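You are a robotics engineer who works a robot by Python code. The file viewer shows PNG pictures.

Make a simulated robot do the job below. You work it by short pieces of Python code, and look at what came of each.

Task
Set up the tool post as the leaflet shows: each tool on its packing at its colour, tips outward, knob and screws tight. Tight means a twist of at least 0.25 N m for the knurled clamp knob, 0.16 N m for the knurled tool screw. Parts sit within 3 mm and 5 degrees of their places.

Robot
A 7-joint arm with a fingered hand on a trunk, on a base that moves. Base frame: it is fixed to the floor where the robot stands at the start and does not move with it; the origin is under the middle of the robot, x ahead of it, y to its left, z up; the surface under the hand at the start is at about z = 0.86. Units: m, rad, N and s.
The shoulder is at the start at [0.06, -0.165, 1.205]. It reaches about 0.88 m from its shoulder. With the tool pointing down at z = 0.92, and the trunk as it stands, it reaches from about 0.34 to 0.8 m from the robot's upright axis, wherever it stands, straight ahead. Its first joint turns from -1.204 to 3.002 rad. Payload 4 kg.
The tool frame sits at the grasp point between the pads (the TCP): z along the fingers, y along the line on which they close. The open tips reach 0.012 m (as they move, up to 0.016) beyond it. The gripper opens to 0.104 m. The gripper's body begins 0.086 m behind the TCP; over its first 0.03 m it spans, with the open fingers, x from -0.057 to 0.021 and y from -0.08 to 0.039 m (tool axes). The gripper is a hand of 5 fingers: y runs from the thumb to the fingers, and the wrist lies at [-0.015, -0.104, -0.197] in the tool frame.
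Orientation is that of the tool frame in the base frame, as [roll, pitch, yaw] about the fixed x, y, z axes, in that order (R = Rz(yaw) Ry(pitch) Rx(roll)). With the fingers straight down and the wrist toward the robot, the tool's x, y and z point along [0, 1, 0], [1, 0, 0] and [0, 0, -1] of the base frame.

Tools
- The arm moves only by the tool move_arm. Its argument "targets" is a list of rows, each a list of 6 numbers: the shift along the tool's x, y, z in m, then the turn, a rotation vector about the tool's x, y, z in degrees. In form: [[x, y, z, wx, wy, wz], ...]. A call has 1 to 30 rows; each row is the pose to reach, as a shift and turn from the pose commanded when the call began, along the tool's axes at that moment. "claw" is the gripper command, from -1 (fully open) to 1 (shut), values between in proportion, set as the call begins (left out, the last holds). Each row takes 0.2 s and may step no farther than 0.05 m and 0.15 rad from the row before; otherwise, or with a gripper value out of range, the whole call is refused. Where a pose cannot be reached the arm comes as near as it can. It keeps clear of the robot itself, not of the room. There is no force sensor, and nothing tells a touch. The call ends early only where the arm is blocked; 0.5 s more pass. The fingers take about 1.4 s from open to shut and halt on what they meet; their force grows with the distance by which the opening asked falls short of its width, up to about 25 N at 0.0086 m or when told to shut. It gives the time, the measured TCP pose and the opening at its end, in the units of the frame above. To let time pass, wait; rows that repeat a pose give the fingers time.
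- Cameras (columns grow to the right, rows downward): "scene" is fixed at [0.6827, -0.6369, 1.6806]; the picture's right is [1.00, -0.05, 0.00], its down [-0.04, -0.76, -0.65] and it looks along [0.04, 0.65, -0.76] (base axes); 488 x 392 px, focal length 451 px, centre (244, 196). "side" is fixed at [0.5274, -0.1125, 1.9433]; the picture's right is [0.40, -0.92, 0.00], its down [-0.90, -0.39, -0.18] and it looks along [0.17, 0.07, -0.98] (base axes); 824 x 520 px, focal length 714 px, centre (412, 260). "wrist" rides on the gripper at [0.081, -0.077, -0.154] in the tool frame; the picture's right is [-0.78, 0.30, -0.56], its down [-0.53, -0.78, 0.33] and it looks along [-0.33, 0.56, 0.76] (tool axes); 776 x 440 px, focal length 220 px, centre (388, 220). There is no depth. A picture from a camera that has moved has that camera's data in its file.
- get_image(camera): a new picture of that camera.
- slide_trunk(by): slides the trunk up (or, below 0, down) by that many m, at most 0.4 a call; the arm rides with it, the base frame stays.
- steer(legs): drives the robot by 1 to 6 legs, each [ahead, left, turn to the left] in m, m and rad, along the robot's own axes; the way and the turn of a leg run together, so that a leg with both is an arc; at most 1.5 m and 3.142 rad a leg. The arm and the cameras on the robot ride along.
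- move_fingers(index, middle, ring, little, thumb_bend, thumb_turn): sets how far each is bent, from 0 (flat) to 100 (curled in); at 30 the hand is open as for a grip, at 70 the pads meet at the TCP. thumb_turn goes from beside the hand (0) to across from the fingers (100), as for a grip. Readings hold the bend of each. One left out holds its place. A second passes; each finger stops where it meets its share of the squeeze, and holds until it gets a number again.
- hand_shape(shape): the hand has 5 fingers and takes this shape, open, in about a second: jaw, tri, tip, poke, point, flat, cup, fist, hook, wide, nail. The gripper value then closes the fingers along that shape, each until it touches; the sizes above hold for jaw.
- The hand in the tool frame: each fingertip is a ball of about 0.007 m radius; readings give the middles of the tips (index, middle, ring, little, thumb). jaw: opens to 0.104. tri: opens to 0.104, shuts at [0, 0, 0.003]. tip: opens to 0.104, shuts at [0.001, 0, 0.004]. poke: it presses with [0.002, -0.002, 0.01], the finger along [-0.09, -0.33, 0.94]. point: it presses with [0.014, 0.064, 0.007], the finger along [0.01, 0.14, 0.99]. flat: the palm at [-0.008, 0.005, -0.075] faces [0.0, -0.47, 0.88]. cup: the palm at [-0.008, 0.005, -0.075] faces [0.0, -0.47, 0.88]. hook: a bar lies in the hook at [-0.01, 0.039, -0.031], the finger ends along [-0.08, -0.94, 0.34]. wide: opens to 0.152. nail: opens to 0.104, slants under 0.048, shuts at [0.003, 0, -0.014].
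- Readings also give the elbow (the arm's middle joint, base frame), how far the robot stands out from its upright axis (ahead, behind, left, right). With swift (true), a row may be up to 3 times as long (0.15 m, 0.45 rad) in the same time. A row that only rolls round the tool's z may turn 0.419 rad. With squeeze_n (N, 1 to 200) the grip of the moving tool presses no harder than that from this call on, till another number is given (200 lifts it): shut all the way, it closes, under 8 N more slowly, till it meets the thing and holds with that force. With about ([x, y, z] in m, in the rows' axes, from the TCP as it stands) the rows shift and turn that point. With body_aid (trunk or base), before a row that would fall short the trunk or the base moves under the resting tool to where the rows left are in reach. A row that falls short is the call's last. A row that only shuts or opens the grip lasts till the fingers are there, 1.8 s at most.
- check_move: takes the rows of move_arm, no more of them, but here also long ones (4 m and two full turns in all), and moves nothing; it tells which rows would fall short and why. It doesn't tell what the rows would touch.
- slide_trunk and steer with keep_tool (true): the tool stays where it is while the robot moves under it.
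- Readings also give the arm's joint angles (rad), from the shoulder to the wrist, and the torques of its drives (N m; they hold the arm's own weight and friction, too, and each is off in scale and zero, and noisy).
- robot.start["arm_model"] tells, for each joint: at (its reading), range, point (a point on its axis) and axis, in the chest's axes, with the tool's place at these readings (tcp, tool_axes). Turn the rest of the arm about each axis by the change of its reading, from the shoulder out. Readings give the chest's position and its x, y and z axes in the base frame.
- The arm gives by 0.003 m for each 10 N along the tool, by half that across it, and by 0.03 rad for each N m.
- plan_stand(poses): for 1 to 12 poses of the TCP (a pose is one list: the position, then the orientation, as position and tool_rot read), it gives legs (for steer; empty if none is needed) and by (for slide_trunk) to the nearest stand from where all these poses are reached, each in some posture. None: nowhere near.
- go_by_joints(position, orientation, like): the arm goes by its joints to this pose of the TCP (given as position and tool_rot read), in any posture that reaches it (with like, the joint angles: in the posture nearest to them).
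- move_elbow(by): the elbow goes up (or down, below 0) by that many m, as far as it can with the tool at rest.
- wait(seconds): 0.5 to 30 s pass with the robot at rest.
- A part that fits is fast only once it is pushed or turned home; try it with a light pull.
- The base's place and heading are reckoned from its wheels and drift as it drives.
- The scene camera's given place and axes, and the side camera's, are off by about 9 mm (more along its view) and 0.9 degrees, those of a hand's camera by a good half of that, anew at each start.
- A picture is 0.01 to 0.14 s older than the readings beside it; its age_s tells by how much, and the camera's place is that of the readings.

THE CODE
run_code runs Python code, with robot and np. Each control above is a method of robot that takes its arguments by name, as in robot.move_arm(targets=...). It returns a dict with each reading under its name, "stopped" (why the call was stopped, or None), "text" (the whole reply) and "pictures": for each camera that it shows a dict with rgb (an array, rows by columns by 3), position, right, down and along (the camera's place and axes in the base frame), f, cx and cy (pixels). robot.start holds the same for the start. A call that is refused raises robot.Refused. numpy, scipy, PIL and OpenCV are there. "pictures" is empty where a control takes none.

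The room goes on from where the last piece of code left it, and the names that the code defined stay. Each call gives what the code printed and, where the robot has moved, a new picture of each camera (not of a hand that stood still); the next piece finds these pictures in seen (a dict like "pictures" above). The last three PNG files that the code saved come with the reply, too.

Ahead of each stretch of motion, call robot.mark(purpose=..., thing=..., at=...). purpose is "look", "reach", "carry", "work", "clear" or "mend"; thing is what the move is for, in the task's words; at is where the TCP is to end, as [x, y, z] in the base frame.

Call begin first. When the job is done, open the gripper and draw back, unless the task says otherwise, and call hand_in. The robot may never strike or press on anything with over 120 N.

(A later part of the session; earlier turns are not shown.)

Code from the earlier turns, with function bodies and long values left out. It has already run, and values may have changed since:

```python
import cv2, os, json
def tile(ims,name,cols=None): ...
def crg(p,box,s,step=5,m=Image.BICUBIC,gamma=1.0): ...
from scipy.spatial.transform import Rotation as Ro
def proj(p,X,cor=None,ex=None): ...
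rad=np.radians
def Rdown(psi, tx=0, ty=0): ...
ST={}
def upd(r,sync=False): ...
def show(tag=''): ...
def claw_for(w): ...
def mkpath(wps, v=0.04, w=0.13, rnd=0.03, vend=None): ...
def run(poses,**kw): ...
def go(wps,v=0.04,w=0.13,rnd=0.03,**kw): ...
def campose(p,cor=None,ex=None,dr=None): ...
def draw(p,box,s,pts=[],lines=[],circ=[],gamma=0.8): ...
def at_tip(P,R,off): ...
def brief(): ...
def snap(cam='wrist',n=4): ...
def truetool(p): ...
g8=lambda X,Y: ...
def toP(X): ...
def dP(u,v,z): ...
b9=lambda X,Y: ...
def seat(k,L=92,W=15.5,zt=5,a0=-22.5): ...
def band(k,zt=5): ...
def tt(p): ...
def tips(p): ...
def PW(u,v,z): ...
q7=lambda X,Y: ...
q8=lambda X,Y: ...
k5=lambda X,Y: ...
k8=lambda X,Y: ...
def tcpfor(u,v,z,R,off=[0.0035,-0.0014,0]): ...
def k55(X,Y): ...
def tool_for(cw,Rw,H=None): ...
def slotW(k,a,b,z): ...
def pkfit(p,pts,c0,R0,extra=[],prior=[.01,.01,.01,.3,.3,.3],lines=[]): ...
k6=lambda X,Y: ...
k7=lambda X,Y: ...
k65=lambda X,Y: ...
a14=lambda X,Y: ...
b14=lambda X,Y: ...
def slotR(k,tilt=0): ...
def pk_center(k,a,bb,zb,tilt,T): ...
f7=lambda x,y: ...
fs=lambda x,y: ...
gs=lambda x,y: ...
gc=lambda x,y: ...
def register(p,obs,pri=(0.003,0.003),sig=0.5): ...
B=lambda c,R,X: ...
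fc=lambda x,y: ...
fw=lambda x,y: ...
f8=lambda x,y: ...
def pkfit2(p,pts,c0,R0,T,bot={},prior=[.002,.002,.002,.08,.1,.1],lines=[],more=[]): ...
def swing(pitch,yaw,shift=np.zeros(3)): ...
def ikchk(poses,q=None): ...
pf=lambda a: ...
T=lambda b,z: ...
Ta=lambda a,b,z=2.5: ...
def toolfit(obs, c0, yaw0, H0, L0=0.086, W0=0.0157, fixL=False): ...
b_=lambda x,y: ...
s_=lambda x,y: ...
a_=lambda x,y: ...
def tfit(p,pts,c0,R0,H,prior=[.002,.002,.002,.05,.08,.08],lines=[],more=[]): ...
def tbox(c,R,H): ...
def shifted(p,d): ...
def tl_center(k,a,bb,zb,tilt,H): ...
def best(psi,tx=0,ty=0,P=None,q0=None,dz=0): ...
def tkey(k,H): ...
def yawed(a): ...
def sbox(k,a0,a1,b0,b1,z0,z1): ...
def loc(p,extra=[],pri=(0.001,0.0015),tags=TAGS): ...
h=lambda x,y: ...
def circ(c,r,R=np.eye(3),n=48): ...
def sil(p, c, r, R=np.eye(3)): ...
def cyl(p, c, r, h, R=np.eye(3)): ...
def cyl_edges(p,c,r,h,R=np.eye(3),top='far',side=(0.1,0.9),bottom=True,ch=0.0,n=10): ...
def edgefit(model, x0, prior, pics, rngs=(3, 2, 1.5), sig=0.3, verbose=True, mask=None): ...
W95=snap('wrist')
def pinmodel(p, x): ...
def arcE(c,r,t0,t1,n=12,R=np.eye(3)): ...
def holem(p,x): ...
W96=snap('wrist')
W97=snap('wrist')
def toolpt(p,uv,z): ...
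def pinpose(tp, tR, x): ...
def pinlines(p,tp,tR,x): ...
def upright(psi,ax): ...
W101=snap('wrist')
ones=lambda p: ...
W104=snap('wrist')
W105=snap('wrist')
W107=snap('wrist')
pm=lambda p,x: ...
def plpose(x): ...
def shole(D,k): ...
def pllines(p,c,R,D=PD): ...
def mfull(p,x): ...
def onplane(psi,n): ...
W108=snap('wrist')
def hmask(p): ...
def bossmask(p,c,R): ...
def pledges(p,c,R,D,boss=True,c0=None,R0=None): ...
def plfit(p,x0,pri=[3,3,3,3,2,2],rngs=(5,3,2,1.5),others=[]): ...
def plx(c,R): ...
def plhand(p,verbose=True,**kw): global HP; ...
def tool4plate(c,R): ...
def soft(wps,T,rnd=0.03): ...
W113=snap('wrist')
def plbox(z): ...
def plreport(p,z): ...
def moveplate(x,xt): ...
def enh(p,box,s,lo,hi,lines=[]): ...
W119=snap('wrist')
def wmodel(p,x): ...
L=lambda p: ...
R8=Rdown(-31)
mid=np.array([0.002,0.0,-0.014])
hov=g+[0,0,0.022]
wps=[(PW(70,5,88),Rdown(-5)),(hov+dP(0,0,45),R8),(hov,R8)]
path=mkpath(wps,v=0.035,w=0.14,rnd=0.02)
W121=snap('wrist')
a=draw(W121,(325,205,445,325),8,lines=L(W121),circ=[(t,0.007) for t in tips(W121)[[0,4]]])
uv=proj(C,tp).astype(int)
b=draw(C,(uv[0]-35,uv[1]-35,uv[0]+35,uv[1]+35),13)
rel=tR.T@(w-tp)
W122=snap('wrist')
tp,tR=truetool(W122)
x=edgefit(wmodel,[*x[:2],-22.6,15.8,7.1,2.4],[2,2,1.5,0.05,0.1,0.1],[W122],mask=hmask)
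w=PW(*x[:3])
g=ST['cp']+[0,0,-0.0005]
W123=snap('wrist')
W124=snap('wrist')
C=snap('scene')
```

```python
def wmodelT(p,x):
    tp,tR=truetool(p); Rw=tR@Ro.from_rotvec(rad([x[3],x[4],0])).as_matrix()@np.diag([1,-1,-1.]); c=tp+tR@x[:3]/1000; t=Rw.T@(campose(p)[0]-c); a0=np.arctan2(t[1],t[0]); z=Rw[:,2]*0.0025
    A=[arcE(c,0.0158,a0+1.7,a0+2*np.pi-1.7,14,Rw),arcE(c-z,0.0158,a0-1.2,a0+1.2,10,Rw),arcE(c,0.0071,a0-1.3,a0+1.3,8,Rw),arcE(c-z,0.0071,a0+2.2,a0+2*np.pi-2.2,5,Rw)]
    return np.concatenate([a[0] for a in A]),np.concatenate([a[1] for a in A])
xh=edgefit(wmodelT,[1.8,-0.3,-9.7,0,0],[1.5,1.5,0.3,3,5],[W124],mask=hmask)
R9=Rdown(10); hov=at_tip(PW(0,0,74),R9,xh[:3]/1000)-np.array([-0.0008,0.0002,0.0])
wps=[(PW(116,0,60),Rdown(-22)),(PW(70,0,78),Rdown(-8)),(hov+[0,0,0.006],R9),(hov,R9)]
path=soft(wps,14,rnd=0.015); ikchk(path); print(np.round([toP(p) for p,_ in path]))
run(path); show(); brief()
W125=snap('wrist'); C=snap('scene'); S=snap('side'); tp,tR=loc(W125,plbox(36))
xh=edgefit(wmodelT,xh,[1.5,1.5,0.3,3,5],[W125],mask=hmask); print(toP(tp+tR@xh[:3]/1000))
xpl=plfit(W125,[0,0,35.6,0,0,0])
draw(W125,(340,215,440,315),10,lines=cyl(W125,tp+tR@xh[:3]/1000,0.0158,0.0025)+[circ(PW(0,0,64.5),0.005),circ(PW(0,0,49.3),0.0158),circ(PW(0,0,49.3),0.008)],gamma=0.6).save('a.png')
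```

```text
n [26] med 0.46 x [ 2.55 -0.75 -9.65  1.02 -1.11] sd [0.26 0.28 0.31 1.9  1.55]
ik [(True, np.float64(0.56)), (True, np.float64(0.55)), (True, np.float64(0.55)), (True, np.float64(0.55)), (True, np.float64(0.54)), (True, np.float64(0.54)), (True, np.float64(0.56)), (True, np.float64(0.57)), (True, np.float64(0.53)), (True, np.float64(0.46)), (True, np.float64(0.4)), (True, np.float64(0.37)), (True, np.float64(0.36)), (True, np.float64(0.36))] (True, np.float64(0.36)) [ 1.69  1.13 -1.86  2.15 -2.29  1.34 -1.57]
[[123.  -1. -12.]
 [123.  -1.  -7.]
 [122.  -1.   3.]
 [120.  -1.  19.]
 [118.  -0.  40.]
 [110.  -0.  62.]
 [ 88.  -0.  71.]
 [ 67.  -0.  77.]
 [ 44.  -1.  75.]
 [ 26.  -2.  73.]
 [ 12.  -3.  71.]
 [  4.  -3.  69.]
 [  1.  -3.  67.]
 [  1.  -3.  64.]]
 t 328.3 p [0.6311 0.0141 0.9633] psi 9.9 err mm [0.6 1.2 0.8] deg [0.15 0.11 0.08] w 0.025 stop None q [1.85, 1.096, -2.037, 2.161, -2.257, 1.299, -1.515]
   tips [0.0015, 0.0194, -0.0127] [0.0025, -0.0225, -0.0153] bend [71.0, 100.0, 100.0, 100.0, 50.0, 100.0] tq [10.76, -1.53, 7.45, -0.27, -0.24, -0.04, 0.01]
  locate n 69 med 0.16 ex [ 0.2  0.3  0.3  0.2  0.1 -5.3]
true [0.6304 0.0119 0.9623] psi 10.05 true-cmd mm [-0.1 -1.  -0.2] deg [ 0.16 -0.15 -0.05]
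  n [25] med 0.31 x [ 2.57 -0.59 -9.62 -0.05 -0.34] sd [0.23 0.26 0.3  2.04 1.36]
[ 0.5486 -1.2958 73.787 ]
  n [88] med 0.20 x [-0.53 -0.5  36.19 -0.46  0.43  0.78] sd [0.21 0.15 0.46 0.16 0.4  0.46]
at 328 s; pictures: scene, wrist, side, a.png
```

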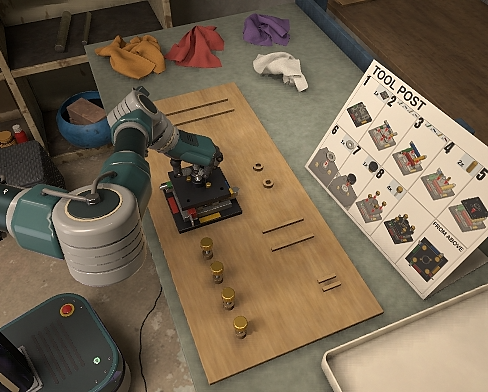

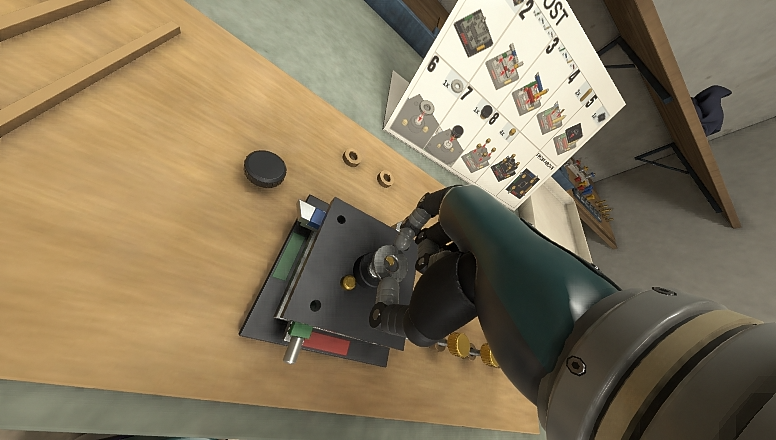

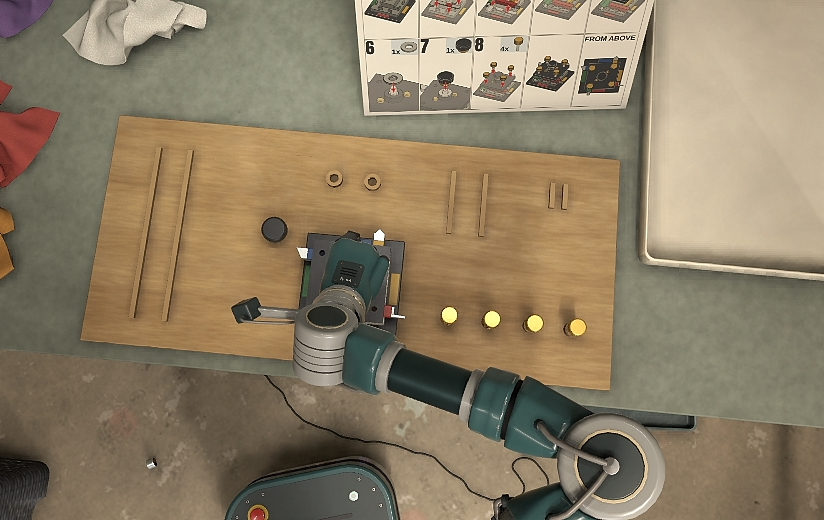

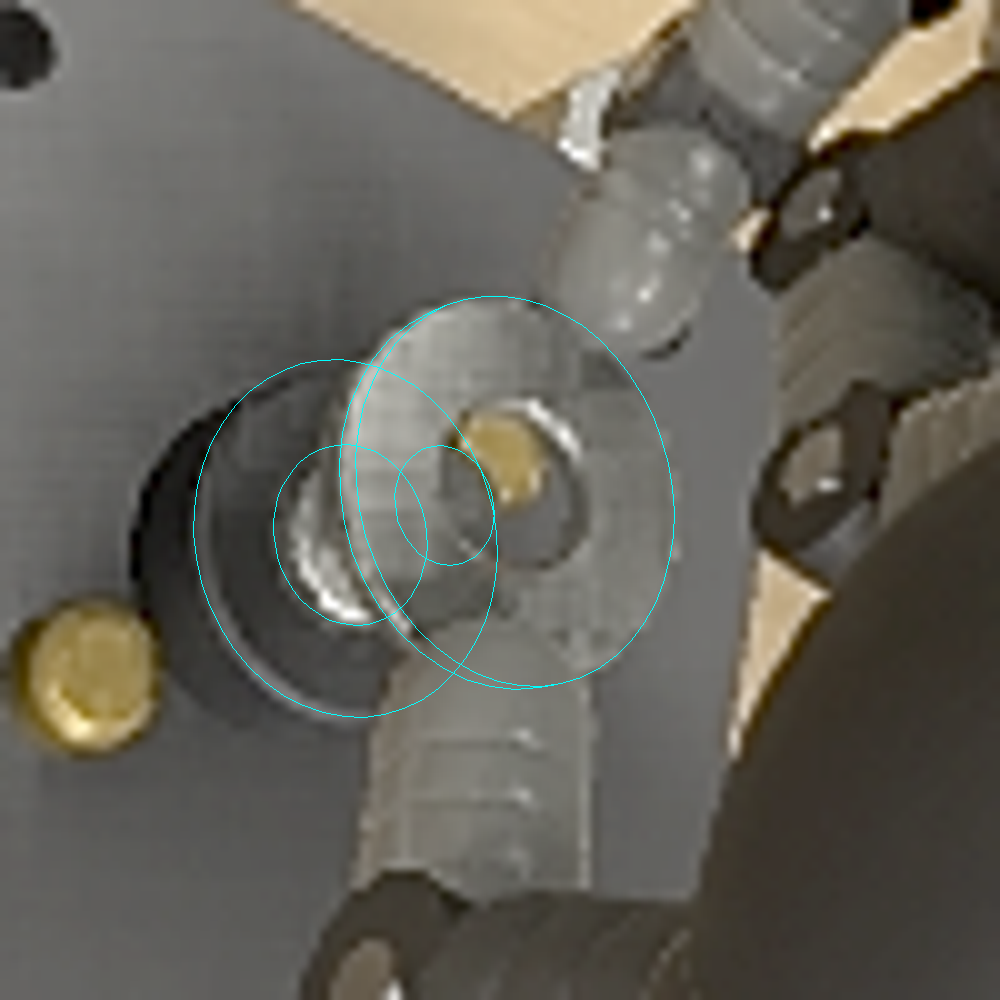

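```python
p0=ST['cp']+dP(-0.8,0.9,0)
run([(p0+[0,0,-z/1000],R9) for z in (2.5,5.5,8,10,12)]); show(); brief()
W126=snap('wrist'); tp,tR=loc(W126,plbox(36))
xh2=edgefit(wmodelT,xh,[1.5,1.5,0.3,3,5],[W126],mask=hmask); print(toP(tp+tR@xh2[:3]/1000))
crg(W126,(355,230,425,300),13,gamma=0.6).save('a.png')
```

```text
t 329.6 p [0.6298 0.0139 0.9522] psi 9.9 err mm [0.4 0.4 1.7] deg [0.15 0.11 0.08] w 0.0249 stop None q [1.831, 1.084, -2.065, 2.157, -2.292, 1.278, -1.482]
   tips [0.0023, 0.0201, -0.0137] [0.0025, -0.0225, -0.0153] bend [71.0, 100.0, 100.0, 100.0, 50.0, 100.0] tq [10.38, -0.67, 8.02, 0.3, -0.35, -0.1, 0.11]
  locate n 106 med 0.21 ex [-0.3  1.4  1.6  0.3  0.1 -0.6]
true [0.6286 0.0137 0.9496] psi 9.99 true-cmd mm [-0.8  0.2 -0.9] deg [0.08 0.11 0.01]
  n [27] med 0.30 x [ 2.81 -0.49 -9.56  2.2  -4.59] sd [0.29 0.27 0.31 1.81 2.36]
[-0.5204  1.1088 61.0493]
at 330 s; pictures: scene, wrist, side, a.png
```

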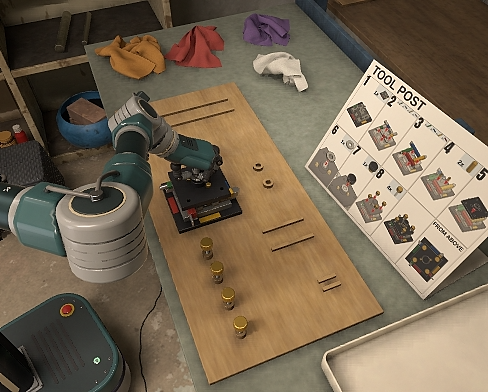

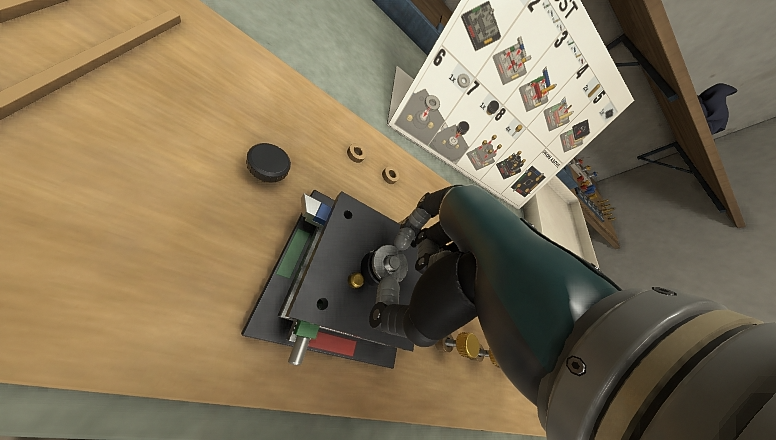

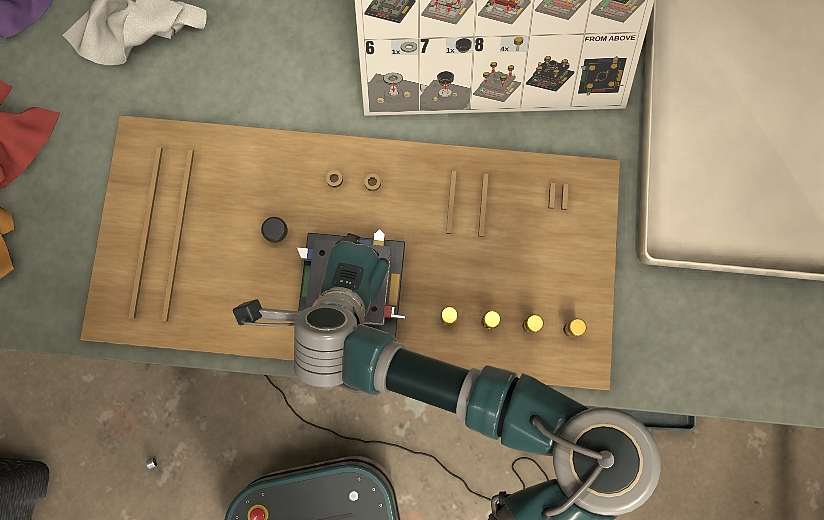

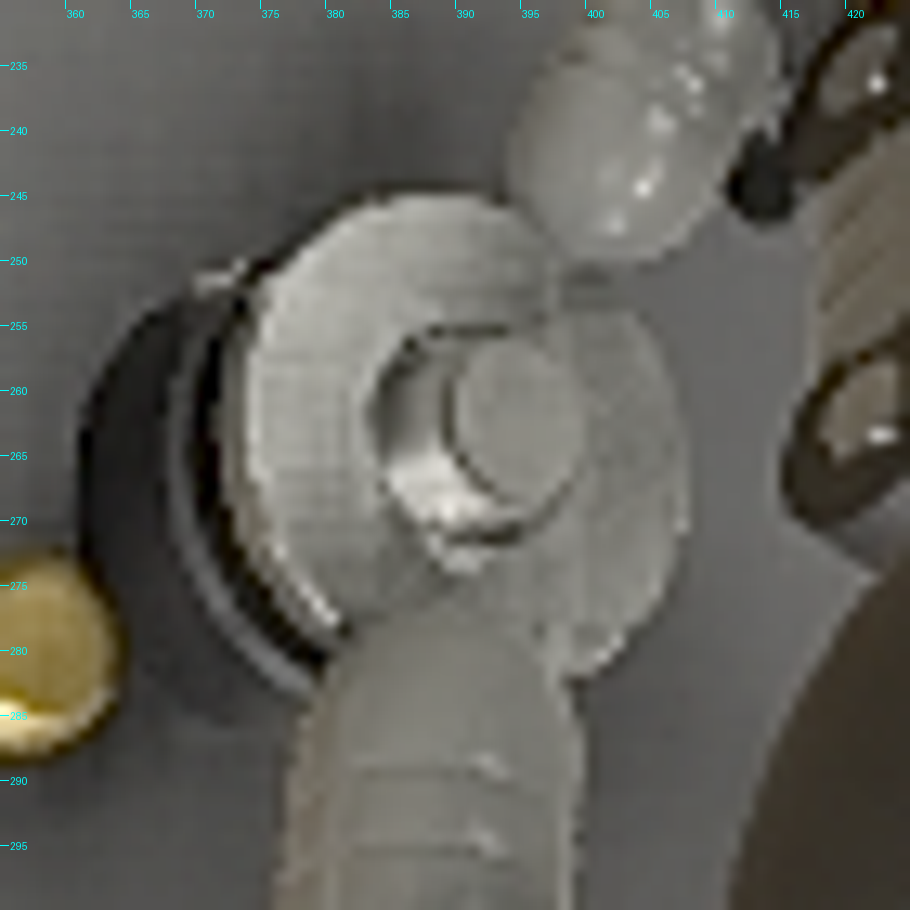

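```python
p0=ST['cp']+dP(0,-0.2,0)
run([(p0+[0,0,-z/1000],R9) for z in (3.5,6.5,8.6)]); show(); brief()
p0=ST['cp'].copy()
robot.mark(purpose='clear',thing='washer',at=list(map(float,p0+[0,0,0.04])))
run([(p0,R9)],claw=claw_for(0.044)); go([(p0+[0,0,0.04],R9)],v=0.02); show()
W127=snap('wrist'); S=snap('side'); C=snap('scene'); tp,tR=loc(W127,plbox(36))
xw2=edgefit(wmodel,[0,0,51.8,15.8,7.1,2.5],[2,2,1,0.1,0.1,0.1],[W127],mask=hmask)
a=crg(W127,(335,235,405,305),13,gamma=0.6); tile([a,draw(W127,(335,235,405,305),13,lines=cyl(W127,PW(*xw2[:3]),0.0158,0.0025)+[circ(PW(0,0,64.5),0.005)],gamma=0.6)],'a.png')
ims=[]
for p,hw in ((W96,30),(W101,30),(W108,38),(W121,55),(W126,30),(C,15)):
    uv=proj(p,PW(73,124.4,-10)).astype(int); ims.append(draw(p,(uv[0]-hw,uv[1]-hw,uv[0]+hw,uv[1]+hw),int(600/(2*hw)),gamma=0.55))
tile(ims,'b.png',3)
```

```text
t 330.4 p [0.629  0.0135 0.9439] psi 9.9 err mm [-0.5  0.2  2. ] deg [0.15 0.11 0.13] w 0.0253 stop None q [1.813, 1.08, -2.068, 2.152, -2.309, 1.271, -1.47]
   tips [0.0023, 0.0201, -0.0137] [0.0025, -0.0225, -0.0153] bend [71.0, 100.0, 100.0, 100.0, 50.0, 100.0] tq [10.1, -1.11, 7.14, -0.13, -0.17, -0.19, -0.03]
 t 333.4 p [0.6294 0.0135 0.982 ] psi 9.9 err mm [-0.1  0.2  0.1] deg [0.15 0.11 0.08] w 0.0433 stop None q [1.885, 1.103, -2.019, 2.169, -2.211, 1.323, -1.541]
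  locate n 63 med 0.16 ex [-0.3  2.   1.2  0.4 -0.   0.2]
true [0.6298 0.0117 0.9809] psi 9.94 true-cmd mm [ 0.3 -1.5 -1. ] deg [0.04 0.14 0.06]
  n [36] med 0.28 x [ 0.47 -1.5  51.68 15.78  7.07  2.5 ] sd [0.33 0.47 0.9  0.09 0.11 0.1 ]
at 333 s; pictures: scene, wrist, side, a.png, b.png
```

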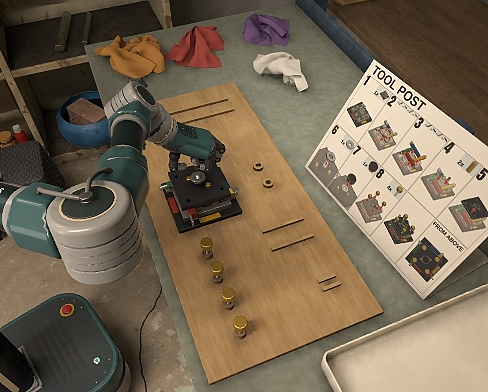

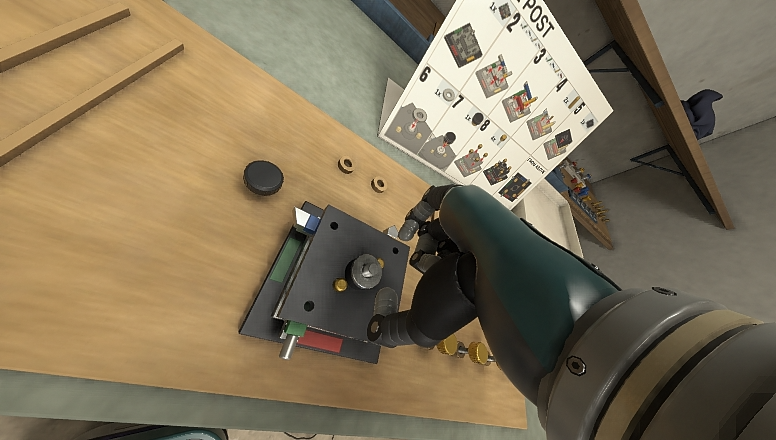

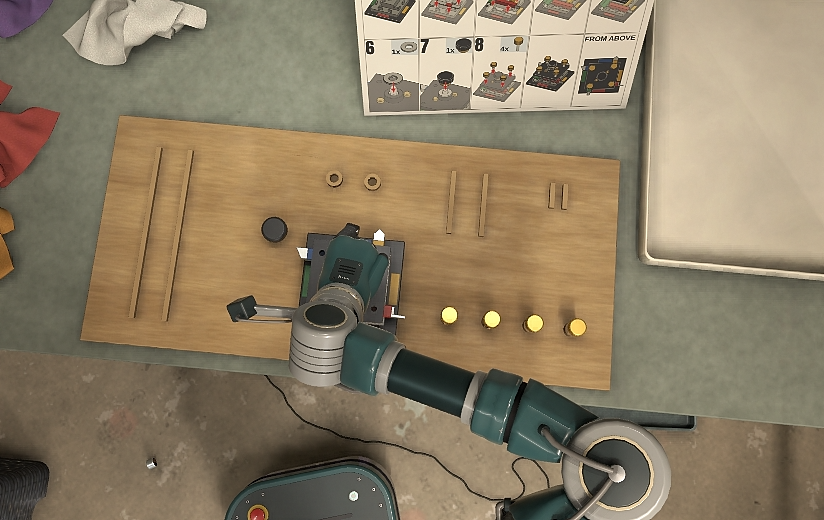

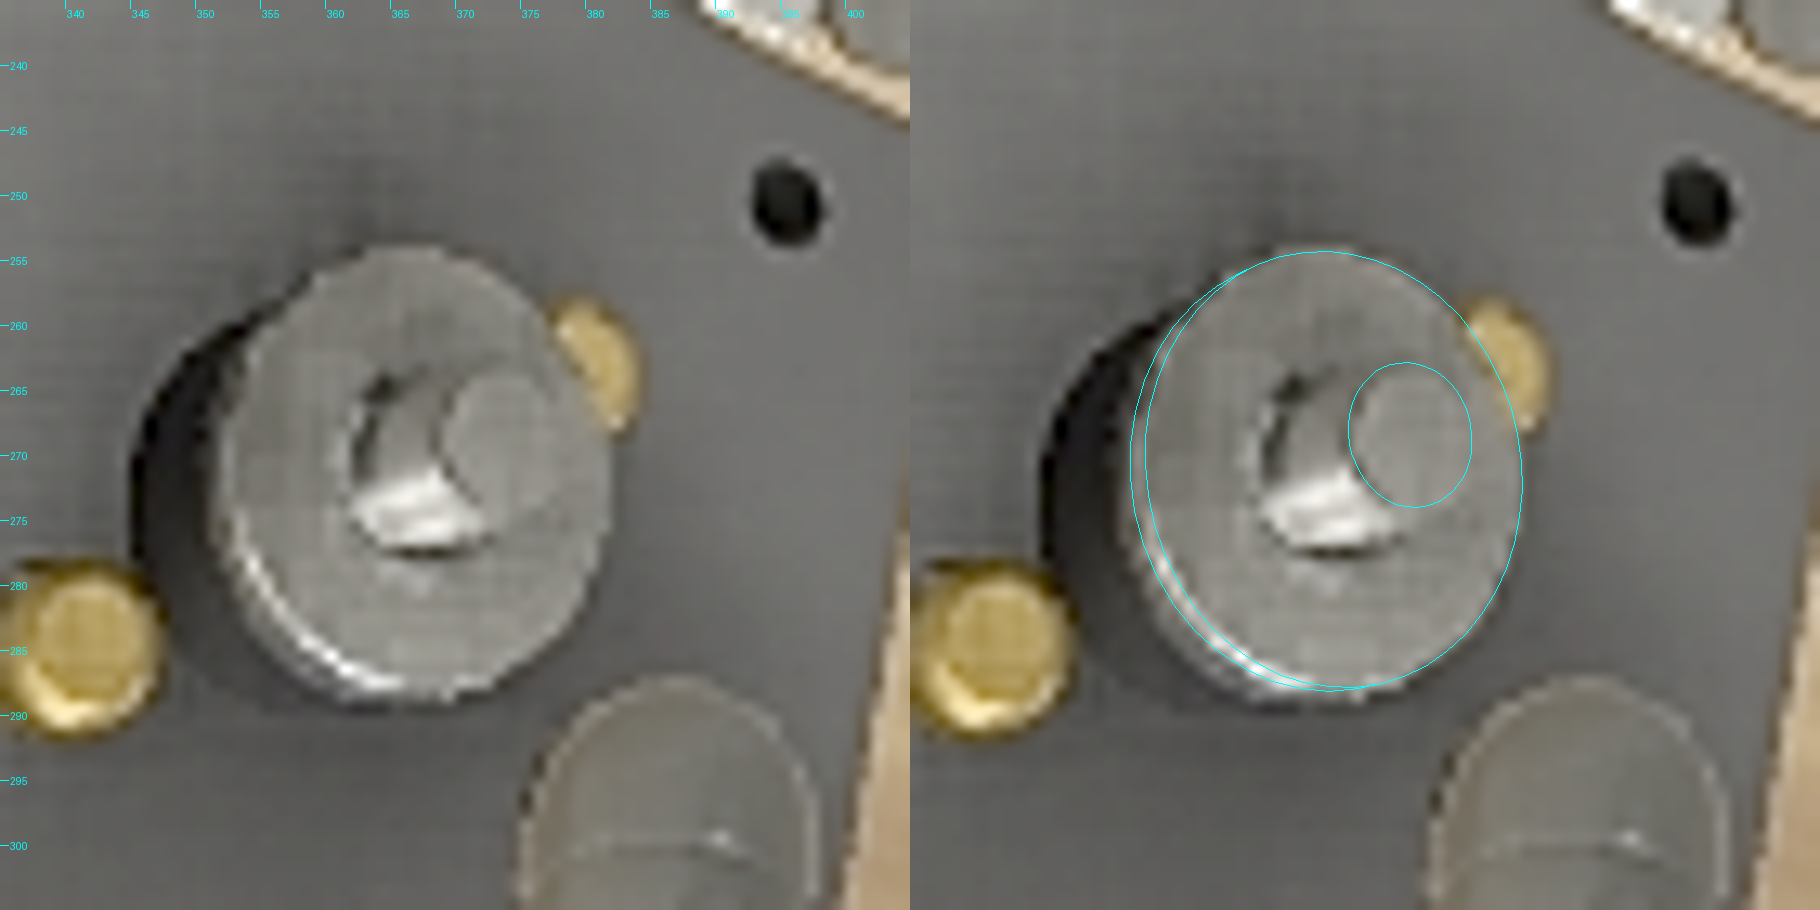

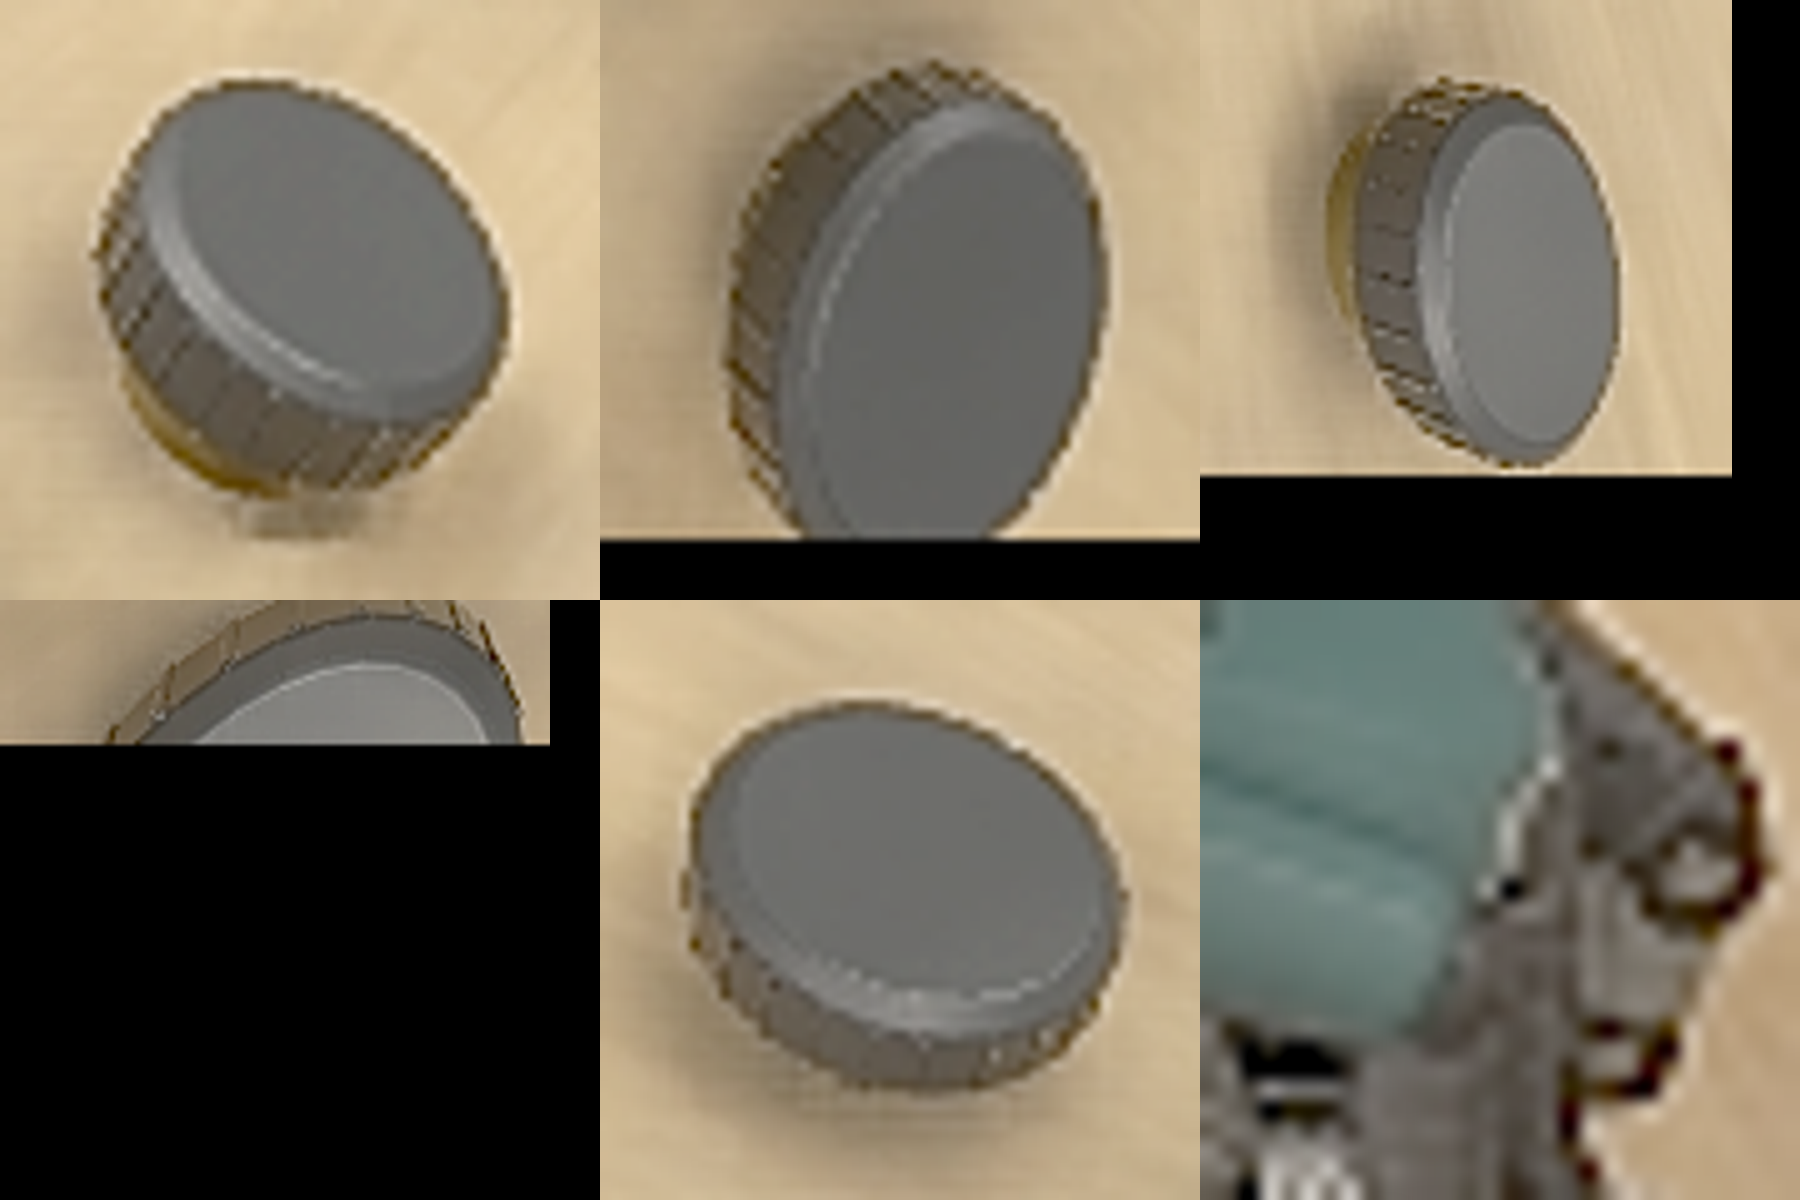

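```python
def knedges(p,c,R,r,ch,h):
    # c: middle of the top face; r: knurl radius; ch: chamfer; h: depth of the knurl's lower edge
    z=R[:,2]; t=R.T@(campose(p)[0]-c); a0=np.arctan2(t[1],t[0])
    A=[arcE(c-z*ch/1000,(r-0.2)/1000,a0+1.9,a0+2*np.pi-1.9,14,R),arcE(c-z*h/1000,r/1000,a0-1.2,a0+1.2,14,R)]
    (e1,e2),_,_=sil(p,c,r/1000,R)
    for e in (e1,e2): A.append((np.array([c+e*r/1000-z*s/1000 for s in np.linspace(ch+1,h-1,4)]),np.array([z]*4)))
    return np.concatenate([a[0] for a in A]),np.concatenate([a[1] for a in A])
xk=edgefit(lambda p,x:knedges(p,PW(*x[:3]),np.eye(3),x[3],2.0,x[4]),[73,124.4,0,18.3,15],[2,2,2,1,3],[W95,W96,W97,W104,W105,W107,W113,W119,W125,W126,W127,S],rngs=(4,3,2,1.5),mask=ones)
def knlines(p,c,R=np.eye(3)):
    z=R[:,2]; return cyl(p,c-z*0.002,xk[3]/1000,(xk[4]-2)/1000,R)+[circ(c,(xk[3]-2.5)/1000,R),circ(c-z*KH/1000,0.012,R)]
KH=xk[2]+25
ims=[]
for p,hw in ((W96,30),(W97,30),(W108,38),(W109,38),(W126,30),(S,20)):
    uv=proj(p,PW(73,124.4,-10)).astype(int); ims.append(draw(p,(uv[0]-hw,uv[1]-hw,uv[0]+hw,uv[1]+hw),int(600/(2*hw)),lines=knlines(p,PW(*xk[:3])),gamma=0.55))
tile(ims,'b.png',3)
```

```text
n [36, 35, 35, 36, 36, 36, 36, 36, 34, 36, 33, 36] med 0.26 x [ 72.55 124.04   0.06  19.03  13.14] sd [0.07 0.07 0.17 0.06 0.28]
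at 333 s; pictures: b.png
```

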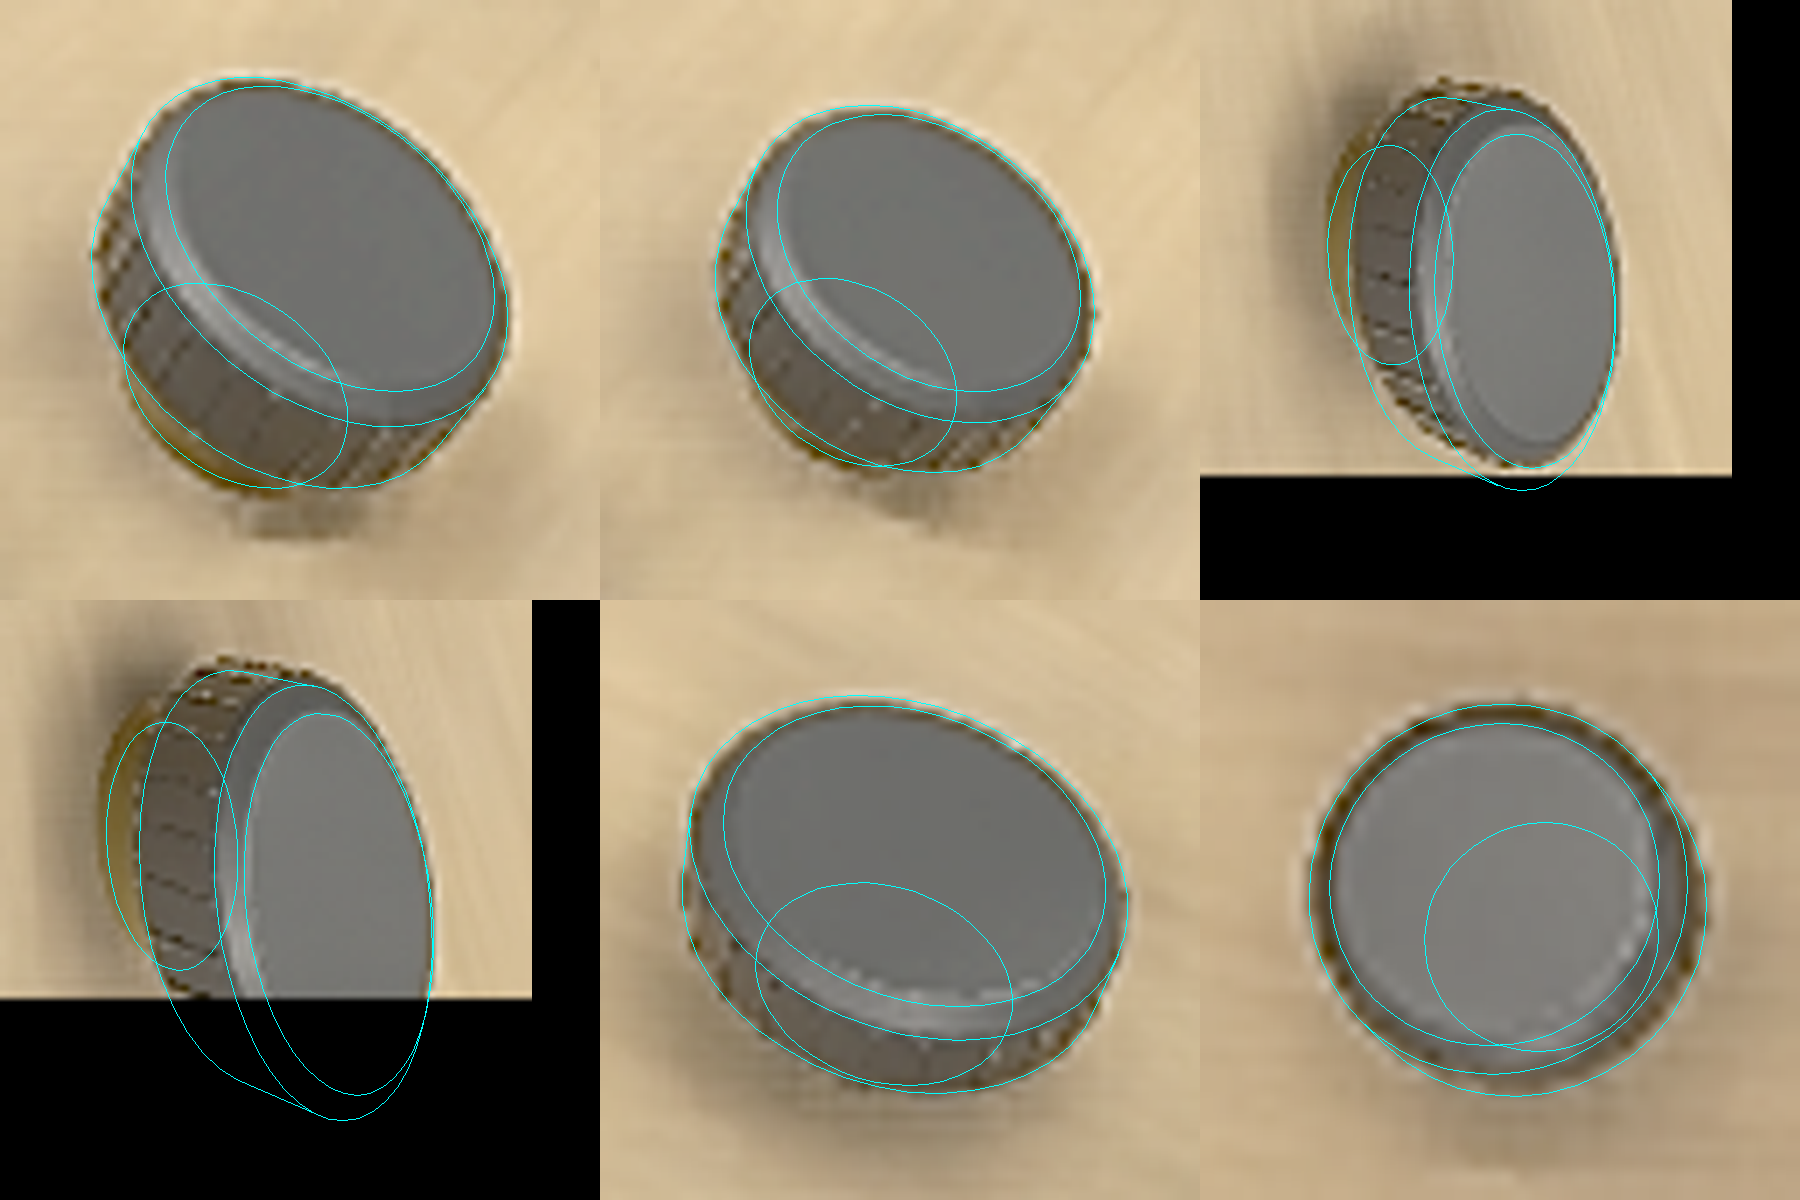

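```python
R10=Rdown(48); mid=np.array([0,0.0005,0.0038])
g=at_tip(PW(72.6,124.0,-7.5),R10,mid)-np.array([-0.0006,0,0.0003]); hov=g+[0,0,0.028]
wps=[(PW(35,65,88),Rdown(30)),(hov+dP(-3,-5,30),R10),(hov,R10)]
path=mkpath(wps,v=0.035,w=0.14,rnd=0.02); print(len(path)); ikchk(path); print(np.round([toP(p) for p,_ in path]))
robot.mark(purpose='reach',thing='clamp knob',at=list(map(float,g)))
upd(robot.hand_shape(shape='tri'))
run(path,claw=claw_for(0.054)); show(); print(ST['r']['fingertips'])
W128=snap('wrist'); tp,tR=loc(W128,plbox(36))
x=edgefit(lambda p,x:knedges(p,PW(*x[:3]),np.eye(3),19.0,2.0,13.2),[72.6,124,0],[2,2,0.7],[W128],rngs=(4,3,2,1.5),mask=hmask); print(tR.T@(PW(*x)-tp)*1000)
draw(W128,(325,205,445,325),8,lines=knlines(W128,PW(*x)),circ=[(t,0.007) for t in tips(W128)[[0,1,4]]],gamma=0.6).save('a.png')
```

```text
7
ik [(True, np.float64(0.39)), (True, np.float64(0.45)), (True, np.float64(0.52)), (True, np.float64(0.6)), (True, np.float64(0.7)), (True, np.float64(0.71)), (True, np.float64(0.73))] (True, np.float64(0.73)) [ 1.52  0.83 -1.76  1.72 -2.13  0.87 -2.28]
[[  8.  13.  85.]
 [ 21.  37.  86.]
 [ 34.  62.  86.]
 [ 48.  85.  76.]
 [ 62. 106.  62.]
 [ 71. 121.  38.]
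 [ 73. 124.  24.]]
 t 336.3 p [0.6626 0.1547 0.9229] psi 47.8 err mm [ 0.4 -0.1  0.8] deg [-0.09  0.17  0.2 ] w 0.0537 stop None q [1.726, 0.794, -2.023, 1.738, -2.08, 0.761, -2.161]
[[0.009, 0.0338, 0.0039], [-0.0094, 0.0352, 0.0045], [-0.0251, -0.0065, -0.0551], [-0.0366, -0.009, -0.0623], [-0.0003, -0.0347, 0.0024]]
  locate n 51 med 0.09 ex [ 2.6 -3.9 -6.2  0.1 -0.1 -0.2]
true [0.6595 0.157  0.9296] psi 47.82 true-cmd mm [-2.7  2.2  7.5] deg [-0.11  0.12  0.18]
  n [36] med 0.11 x [ 72.66 126.65   7.08] sd [0.48 0.22 0.85]
[-0.8824  1.6172 24.4306]
at 336 s; pictures: scene, wrist, side, a.png
```

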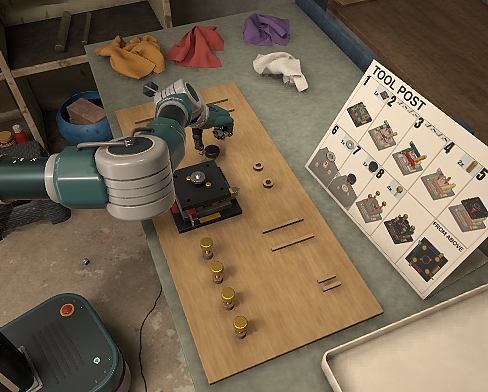

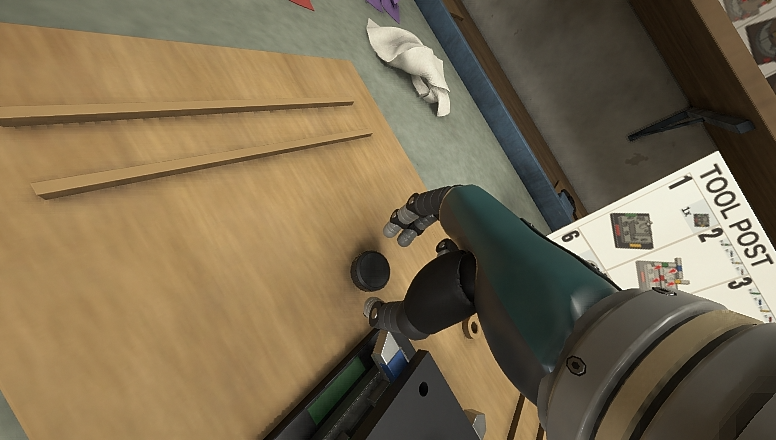

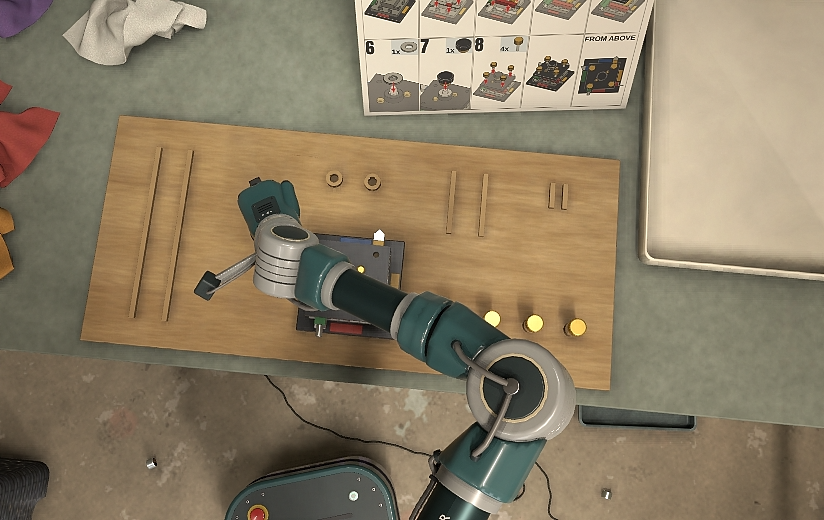

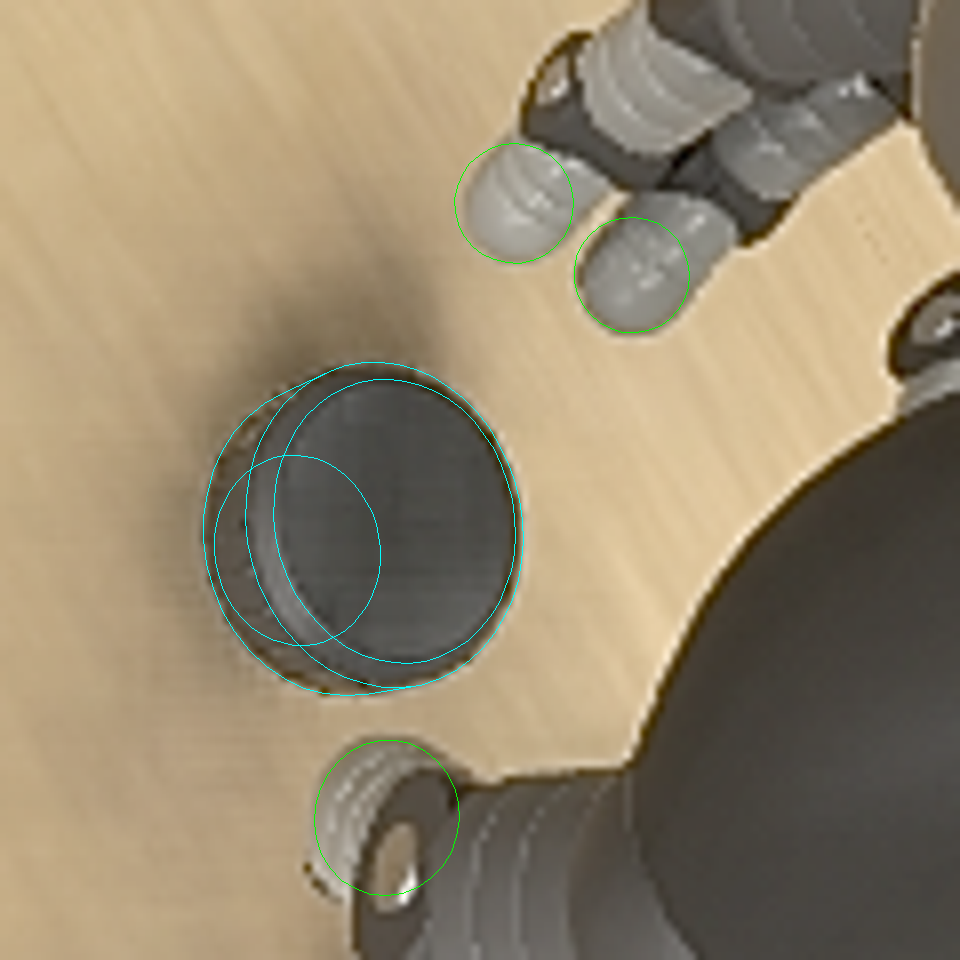

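```python
g=ST['cp']+R10@np.array([-0.0008,0.0012,0.0281])
go([(g,R10)],v=0.013,claw=claw_for(0.047)); show()
run([(g,R10)]*3,claw=1,squeeze_n=15); show(); print(ST['r']['fingertips'])
def knT(p,x):
    tp,tR=truetool(p); return tp+tR@np.array(x[:3])/1000,tR@Ro.from_rotvec(rad([x[3],x[4],0])).as_matrix()@np.diag([1,-1,-1.])
def knfit(p,x0,pri=[2,2,0.7,1.5,1.5]):
    return edgefit(lambda p,x:knedges(p,*knT(p,x),19.0,2.0,13.2),x0,pri,[p],rngs=(3,2,1.5),mask=lambda p:hmask2(p))
def hmask2(p):
    m=np.ones((440,776),np.uint8); tp,tR=truetool(p); t=p['tips']
    cv2.fillPoly(m,[np.array([(402,300),(408,280),(430,258),(435,215),(445,185),(776,185),(776,440),(540,440),(470,312),(415,340),(398,328)])],0)
    def cap(a,b,r):
        ua,ub=proj(p,tp+tR@a),proj(p,tp+tR@b); d=np.linalg.norm(tp+tR@a-campose(p)[0]); cv2.line(m,tuple(np.int32(ua)),tuple(np.int32(ub)),0,int(2*r*220/d)+4)
    cap(t[4],t[4]+[0,-0.008,-0.02],0.0095); cap(t[4]+[0,-0.008,-0.02],np.array([0,-0.035,-0.06]),0.0105); return m
W129=snap('wrist'); xh=knfit(W129,[0,0.3,-3.7,0,0])
robot.mark(purpose='carry',thing='clamp knob',at=list(map(float,PW(0,0,85))))
go([(g+[0,0,0.03],R10)],v=0.015); show(); print(ST['r']['fingertips'])
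W130=snap('wrist'); xh=knfit(W130,xh); C=snap('scene')
uv=proj(C,ST['p']).astype(int)
tile([draw(W130,(345,220,435,310),10,lines=knlines(W130,*knT(W130,xh)),gamma=0.6),draw(C,(uv[0]-22,uv[1]-20,uv[0]+22,uv[1]+24),20,lines=knlines(C,*knT(W130,xh)),gamma=0.6)],'a.png')
```

```text
t 337.6 p [0.6626 0.1564 0.8945] psi 47.8 err mm [-1.   1.2  0.5] deg [-0.21  0.17  0.2 ] w 0.0469 stop None q [1.651, 0.777, -2.03, 1.7, -2.161, 0.716, -2.115]
 t 339.4 p [0.6627 0.1565 0.8947] psi 47.8 err mm [-0.9  1.3  0.7] deg [-0.21  0.17  0.2 ] w 0.0296 stop None q [1.651, 0.777, -2.03, 1.7, -2.161, 0.716, -2.115]
[[0.0088, 0.0216, 0.0039], [-0.0079, 0.0207, 0.0042], [-0.0253, -0.0069, -0.0639], [-0.0355, -0.007, -0.0685], [-0.0004, -0.0239, 0.0035]]
  n [27] med 0.14 x [ 0.46 -0.12 -3.55  0.15 -0.19] sd [0.33 0.38 0.6  1.21 1.2 ]
 t 342.2 p [0.6639 0.1564 0.9246] psi 47.8 err mm [0.3 1.2 0.6] deg [-0.21  0.17  0.2 ] w 0.0296 stop None q [1.709, 0.794, -2.016, 1.728, -2.089, 0.756, -2.162]
[[0.0088, 0.0216, 0.0039], [-0.0079, 0.0207, 0.0042], [-0.0252, -0.0036, -0.0655], [-0.0374, -0.0065, -0.0715], [-0.0004, -0.0239, 0.0035]]
  n [28] med 0.16 x [ 0.51 -0.21 -3.58 -0.16 -0.32] sd [0.31 0.34 0.56 1.2  1.18]
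at 342 s; pictures: scene, wrist, side, a.png
```

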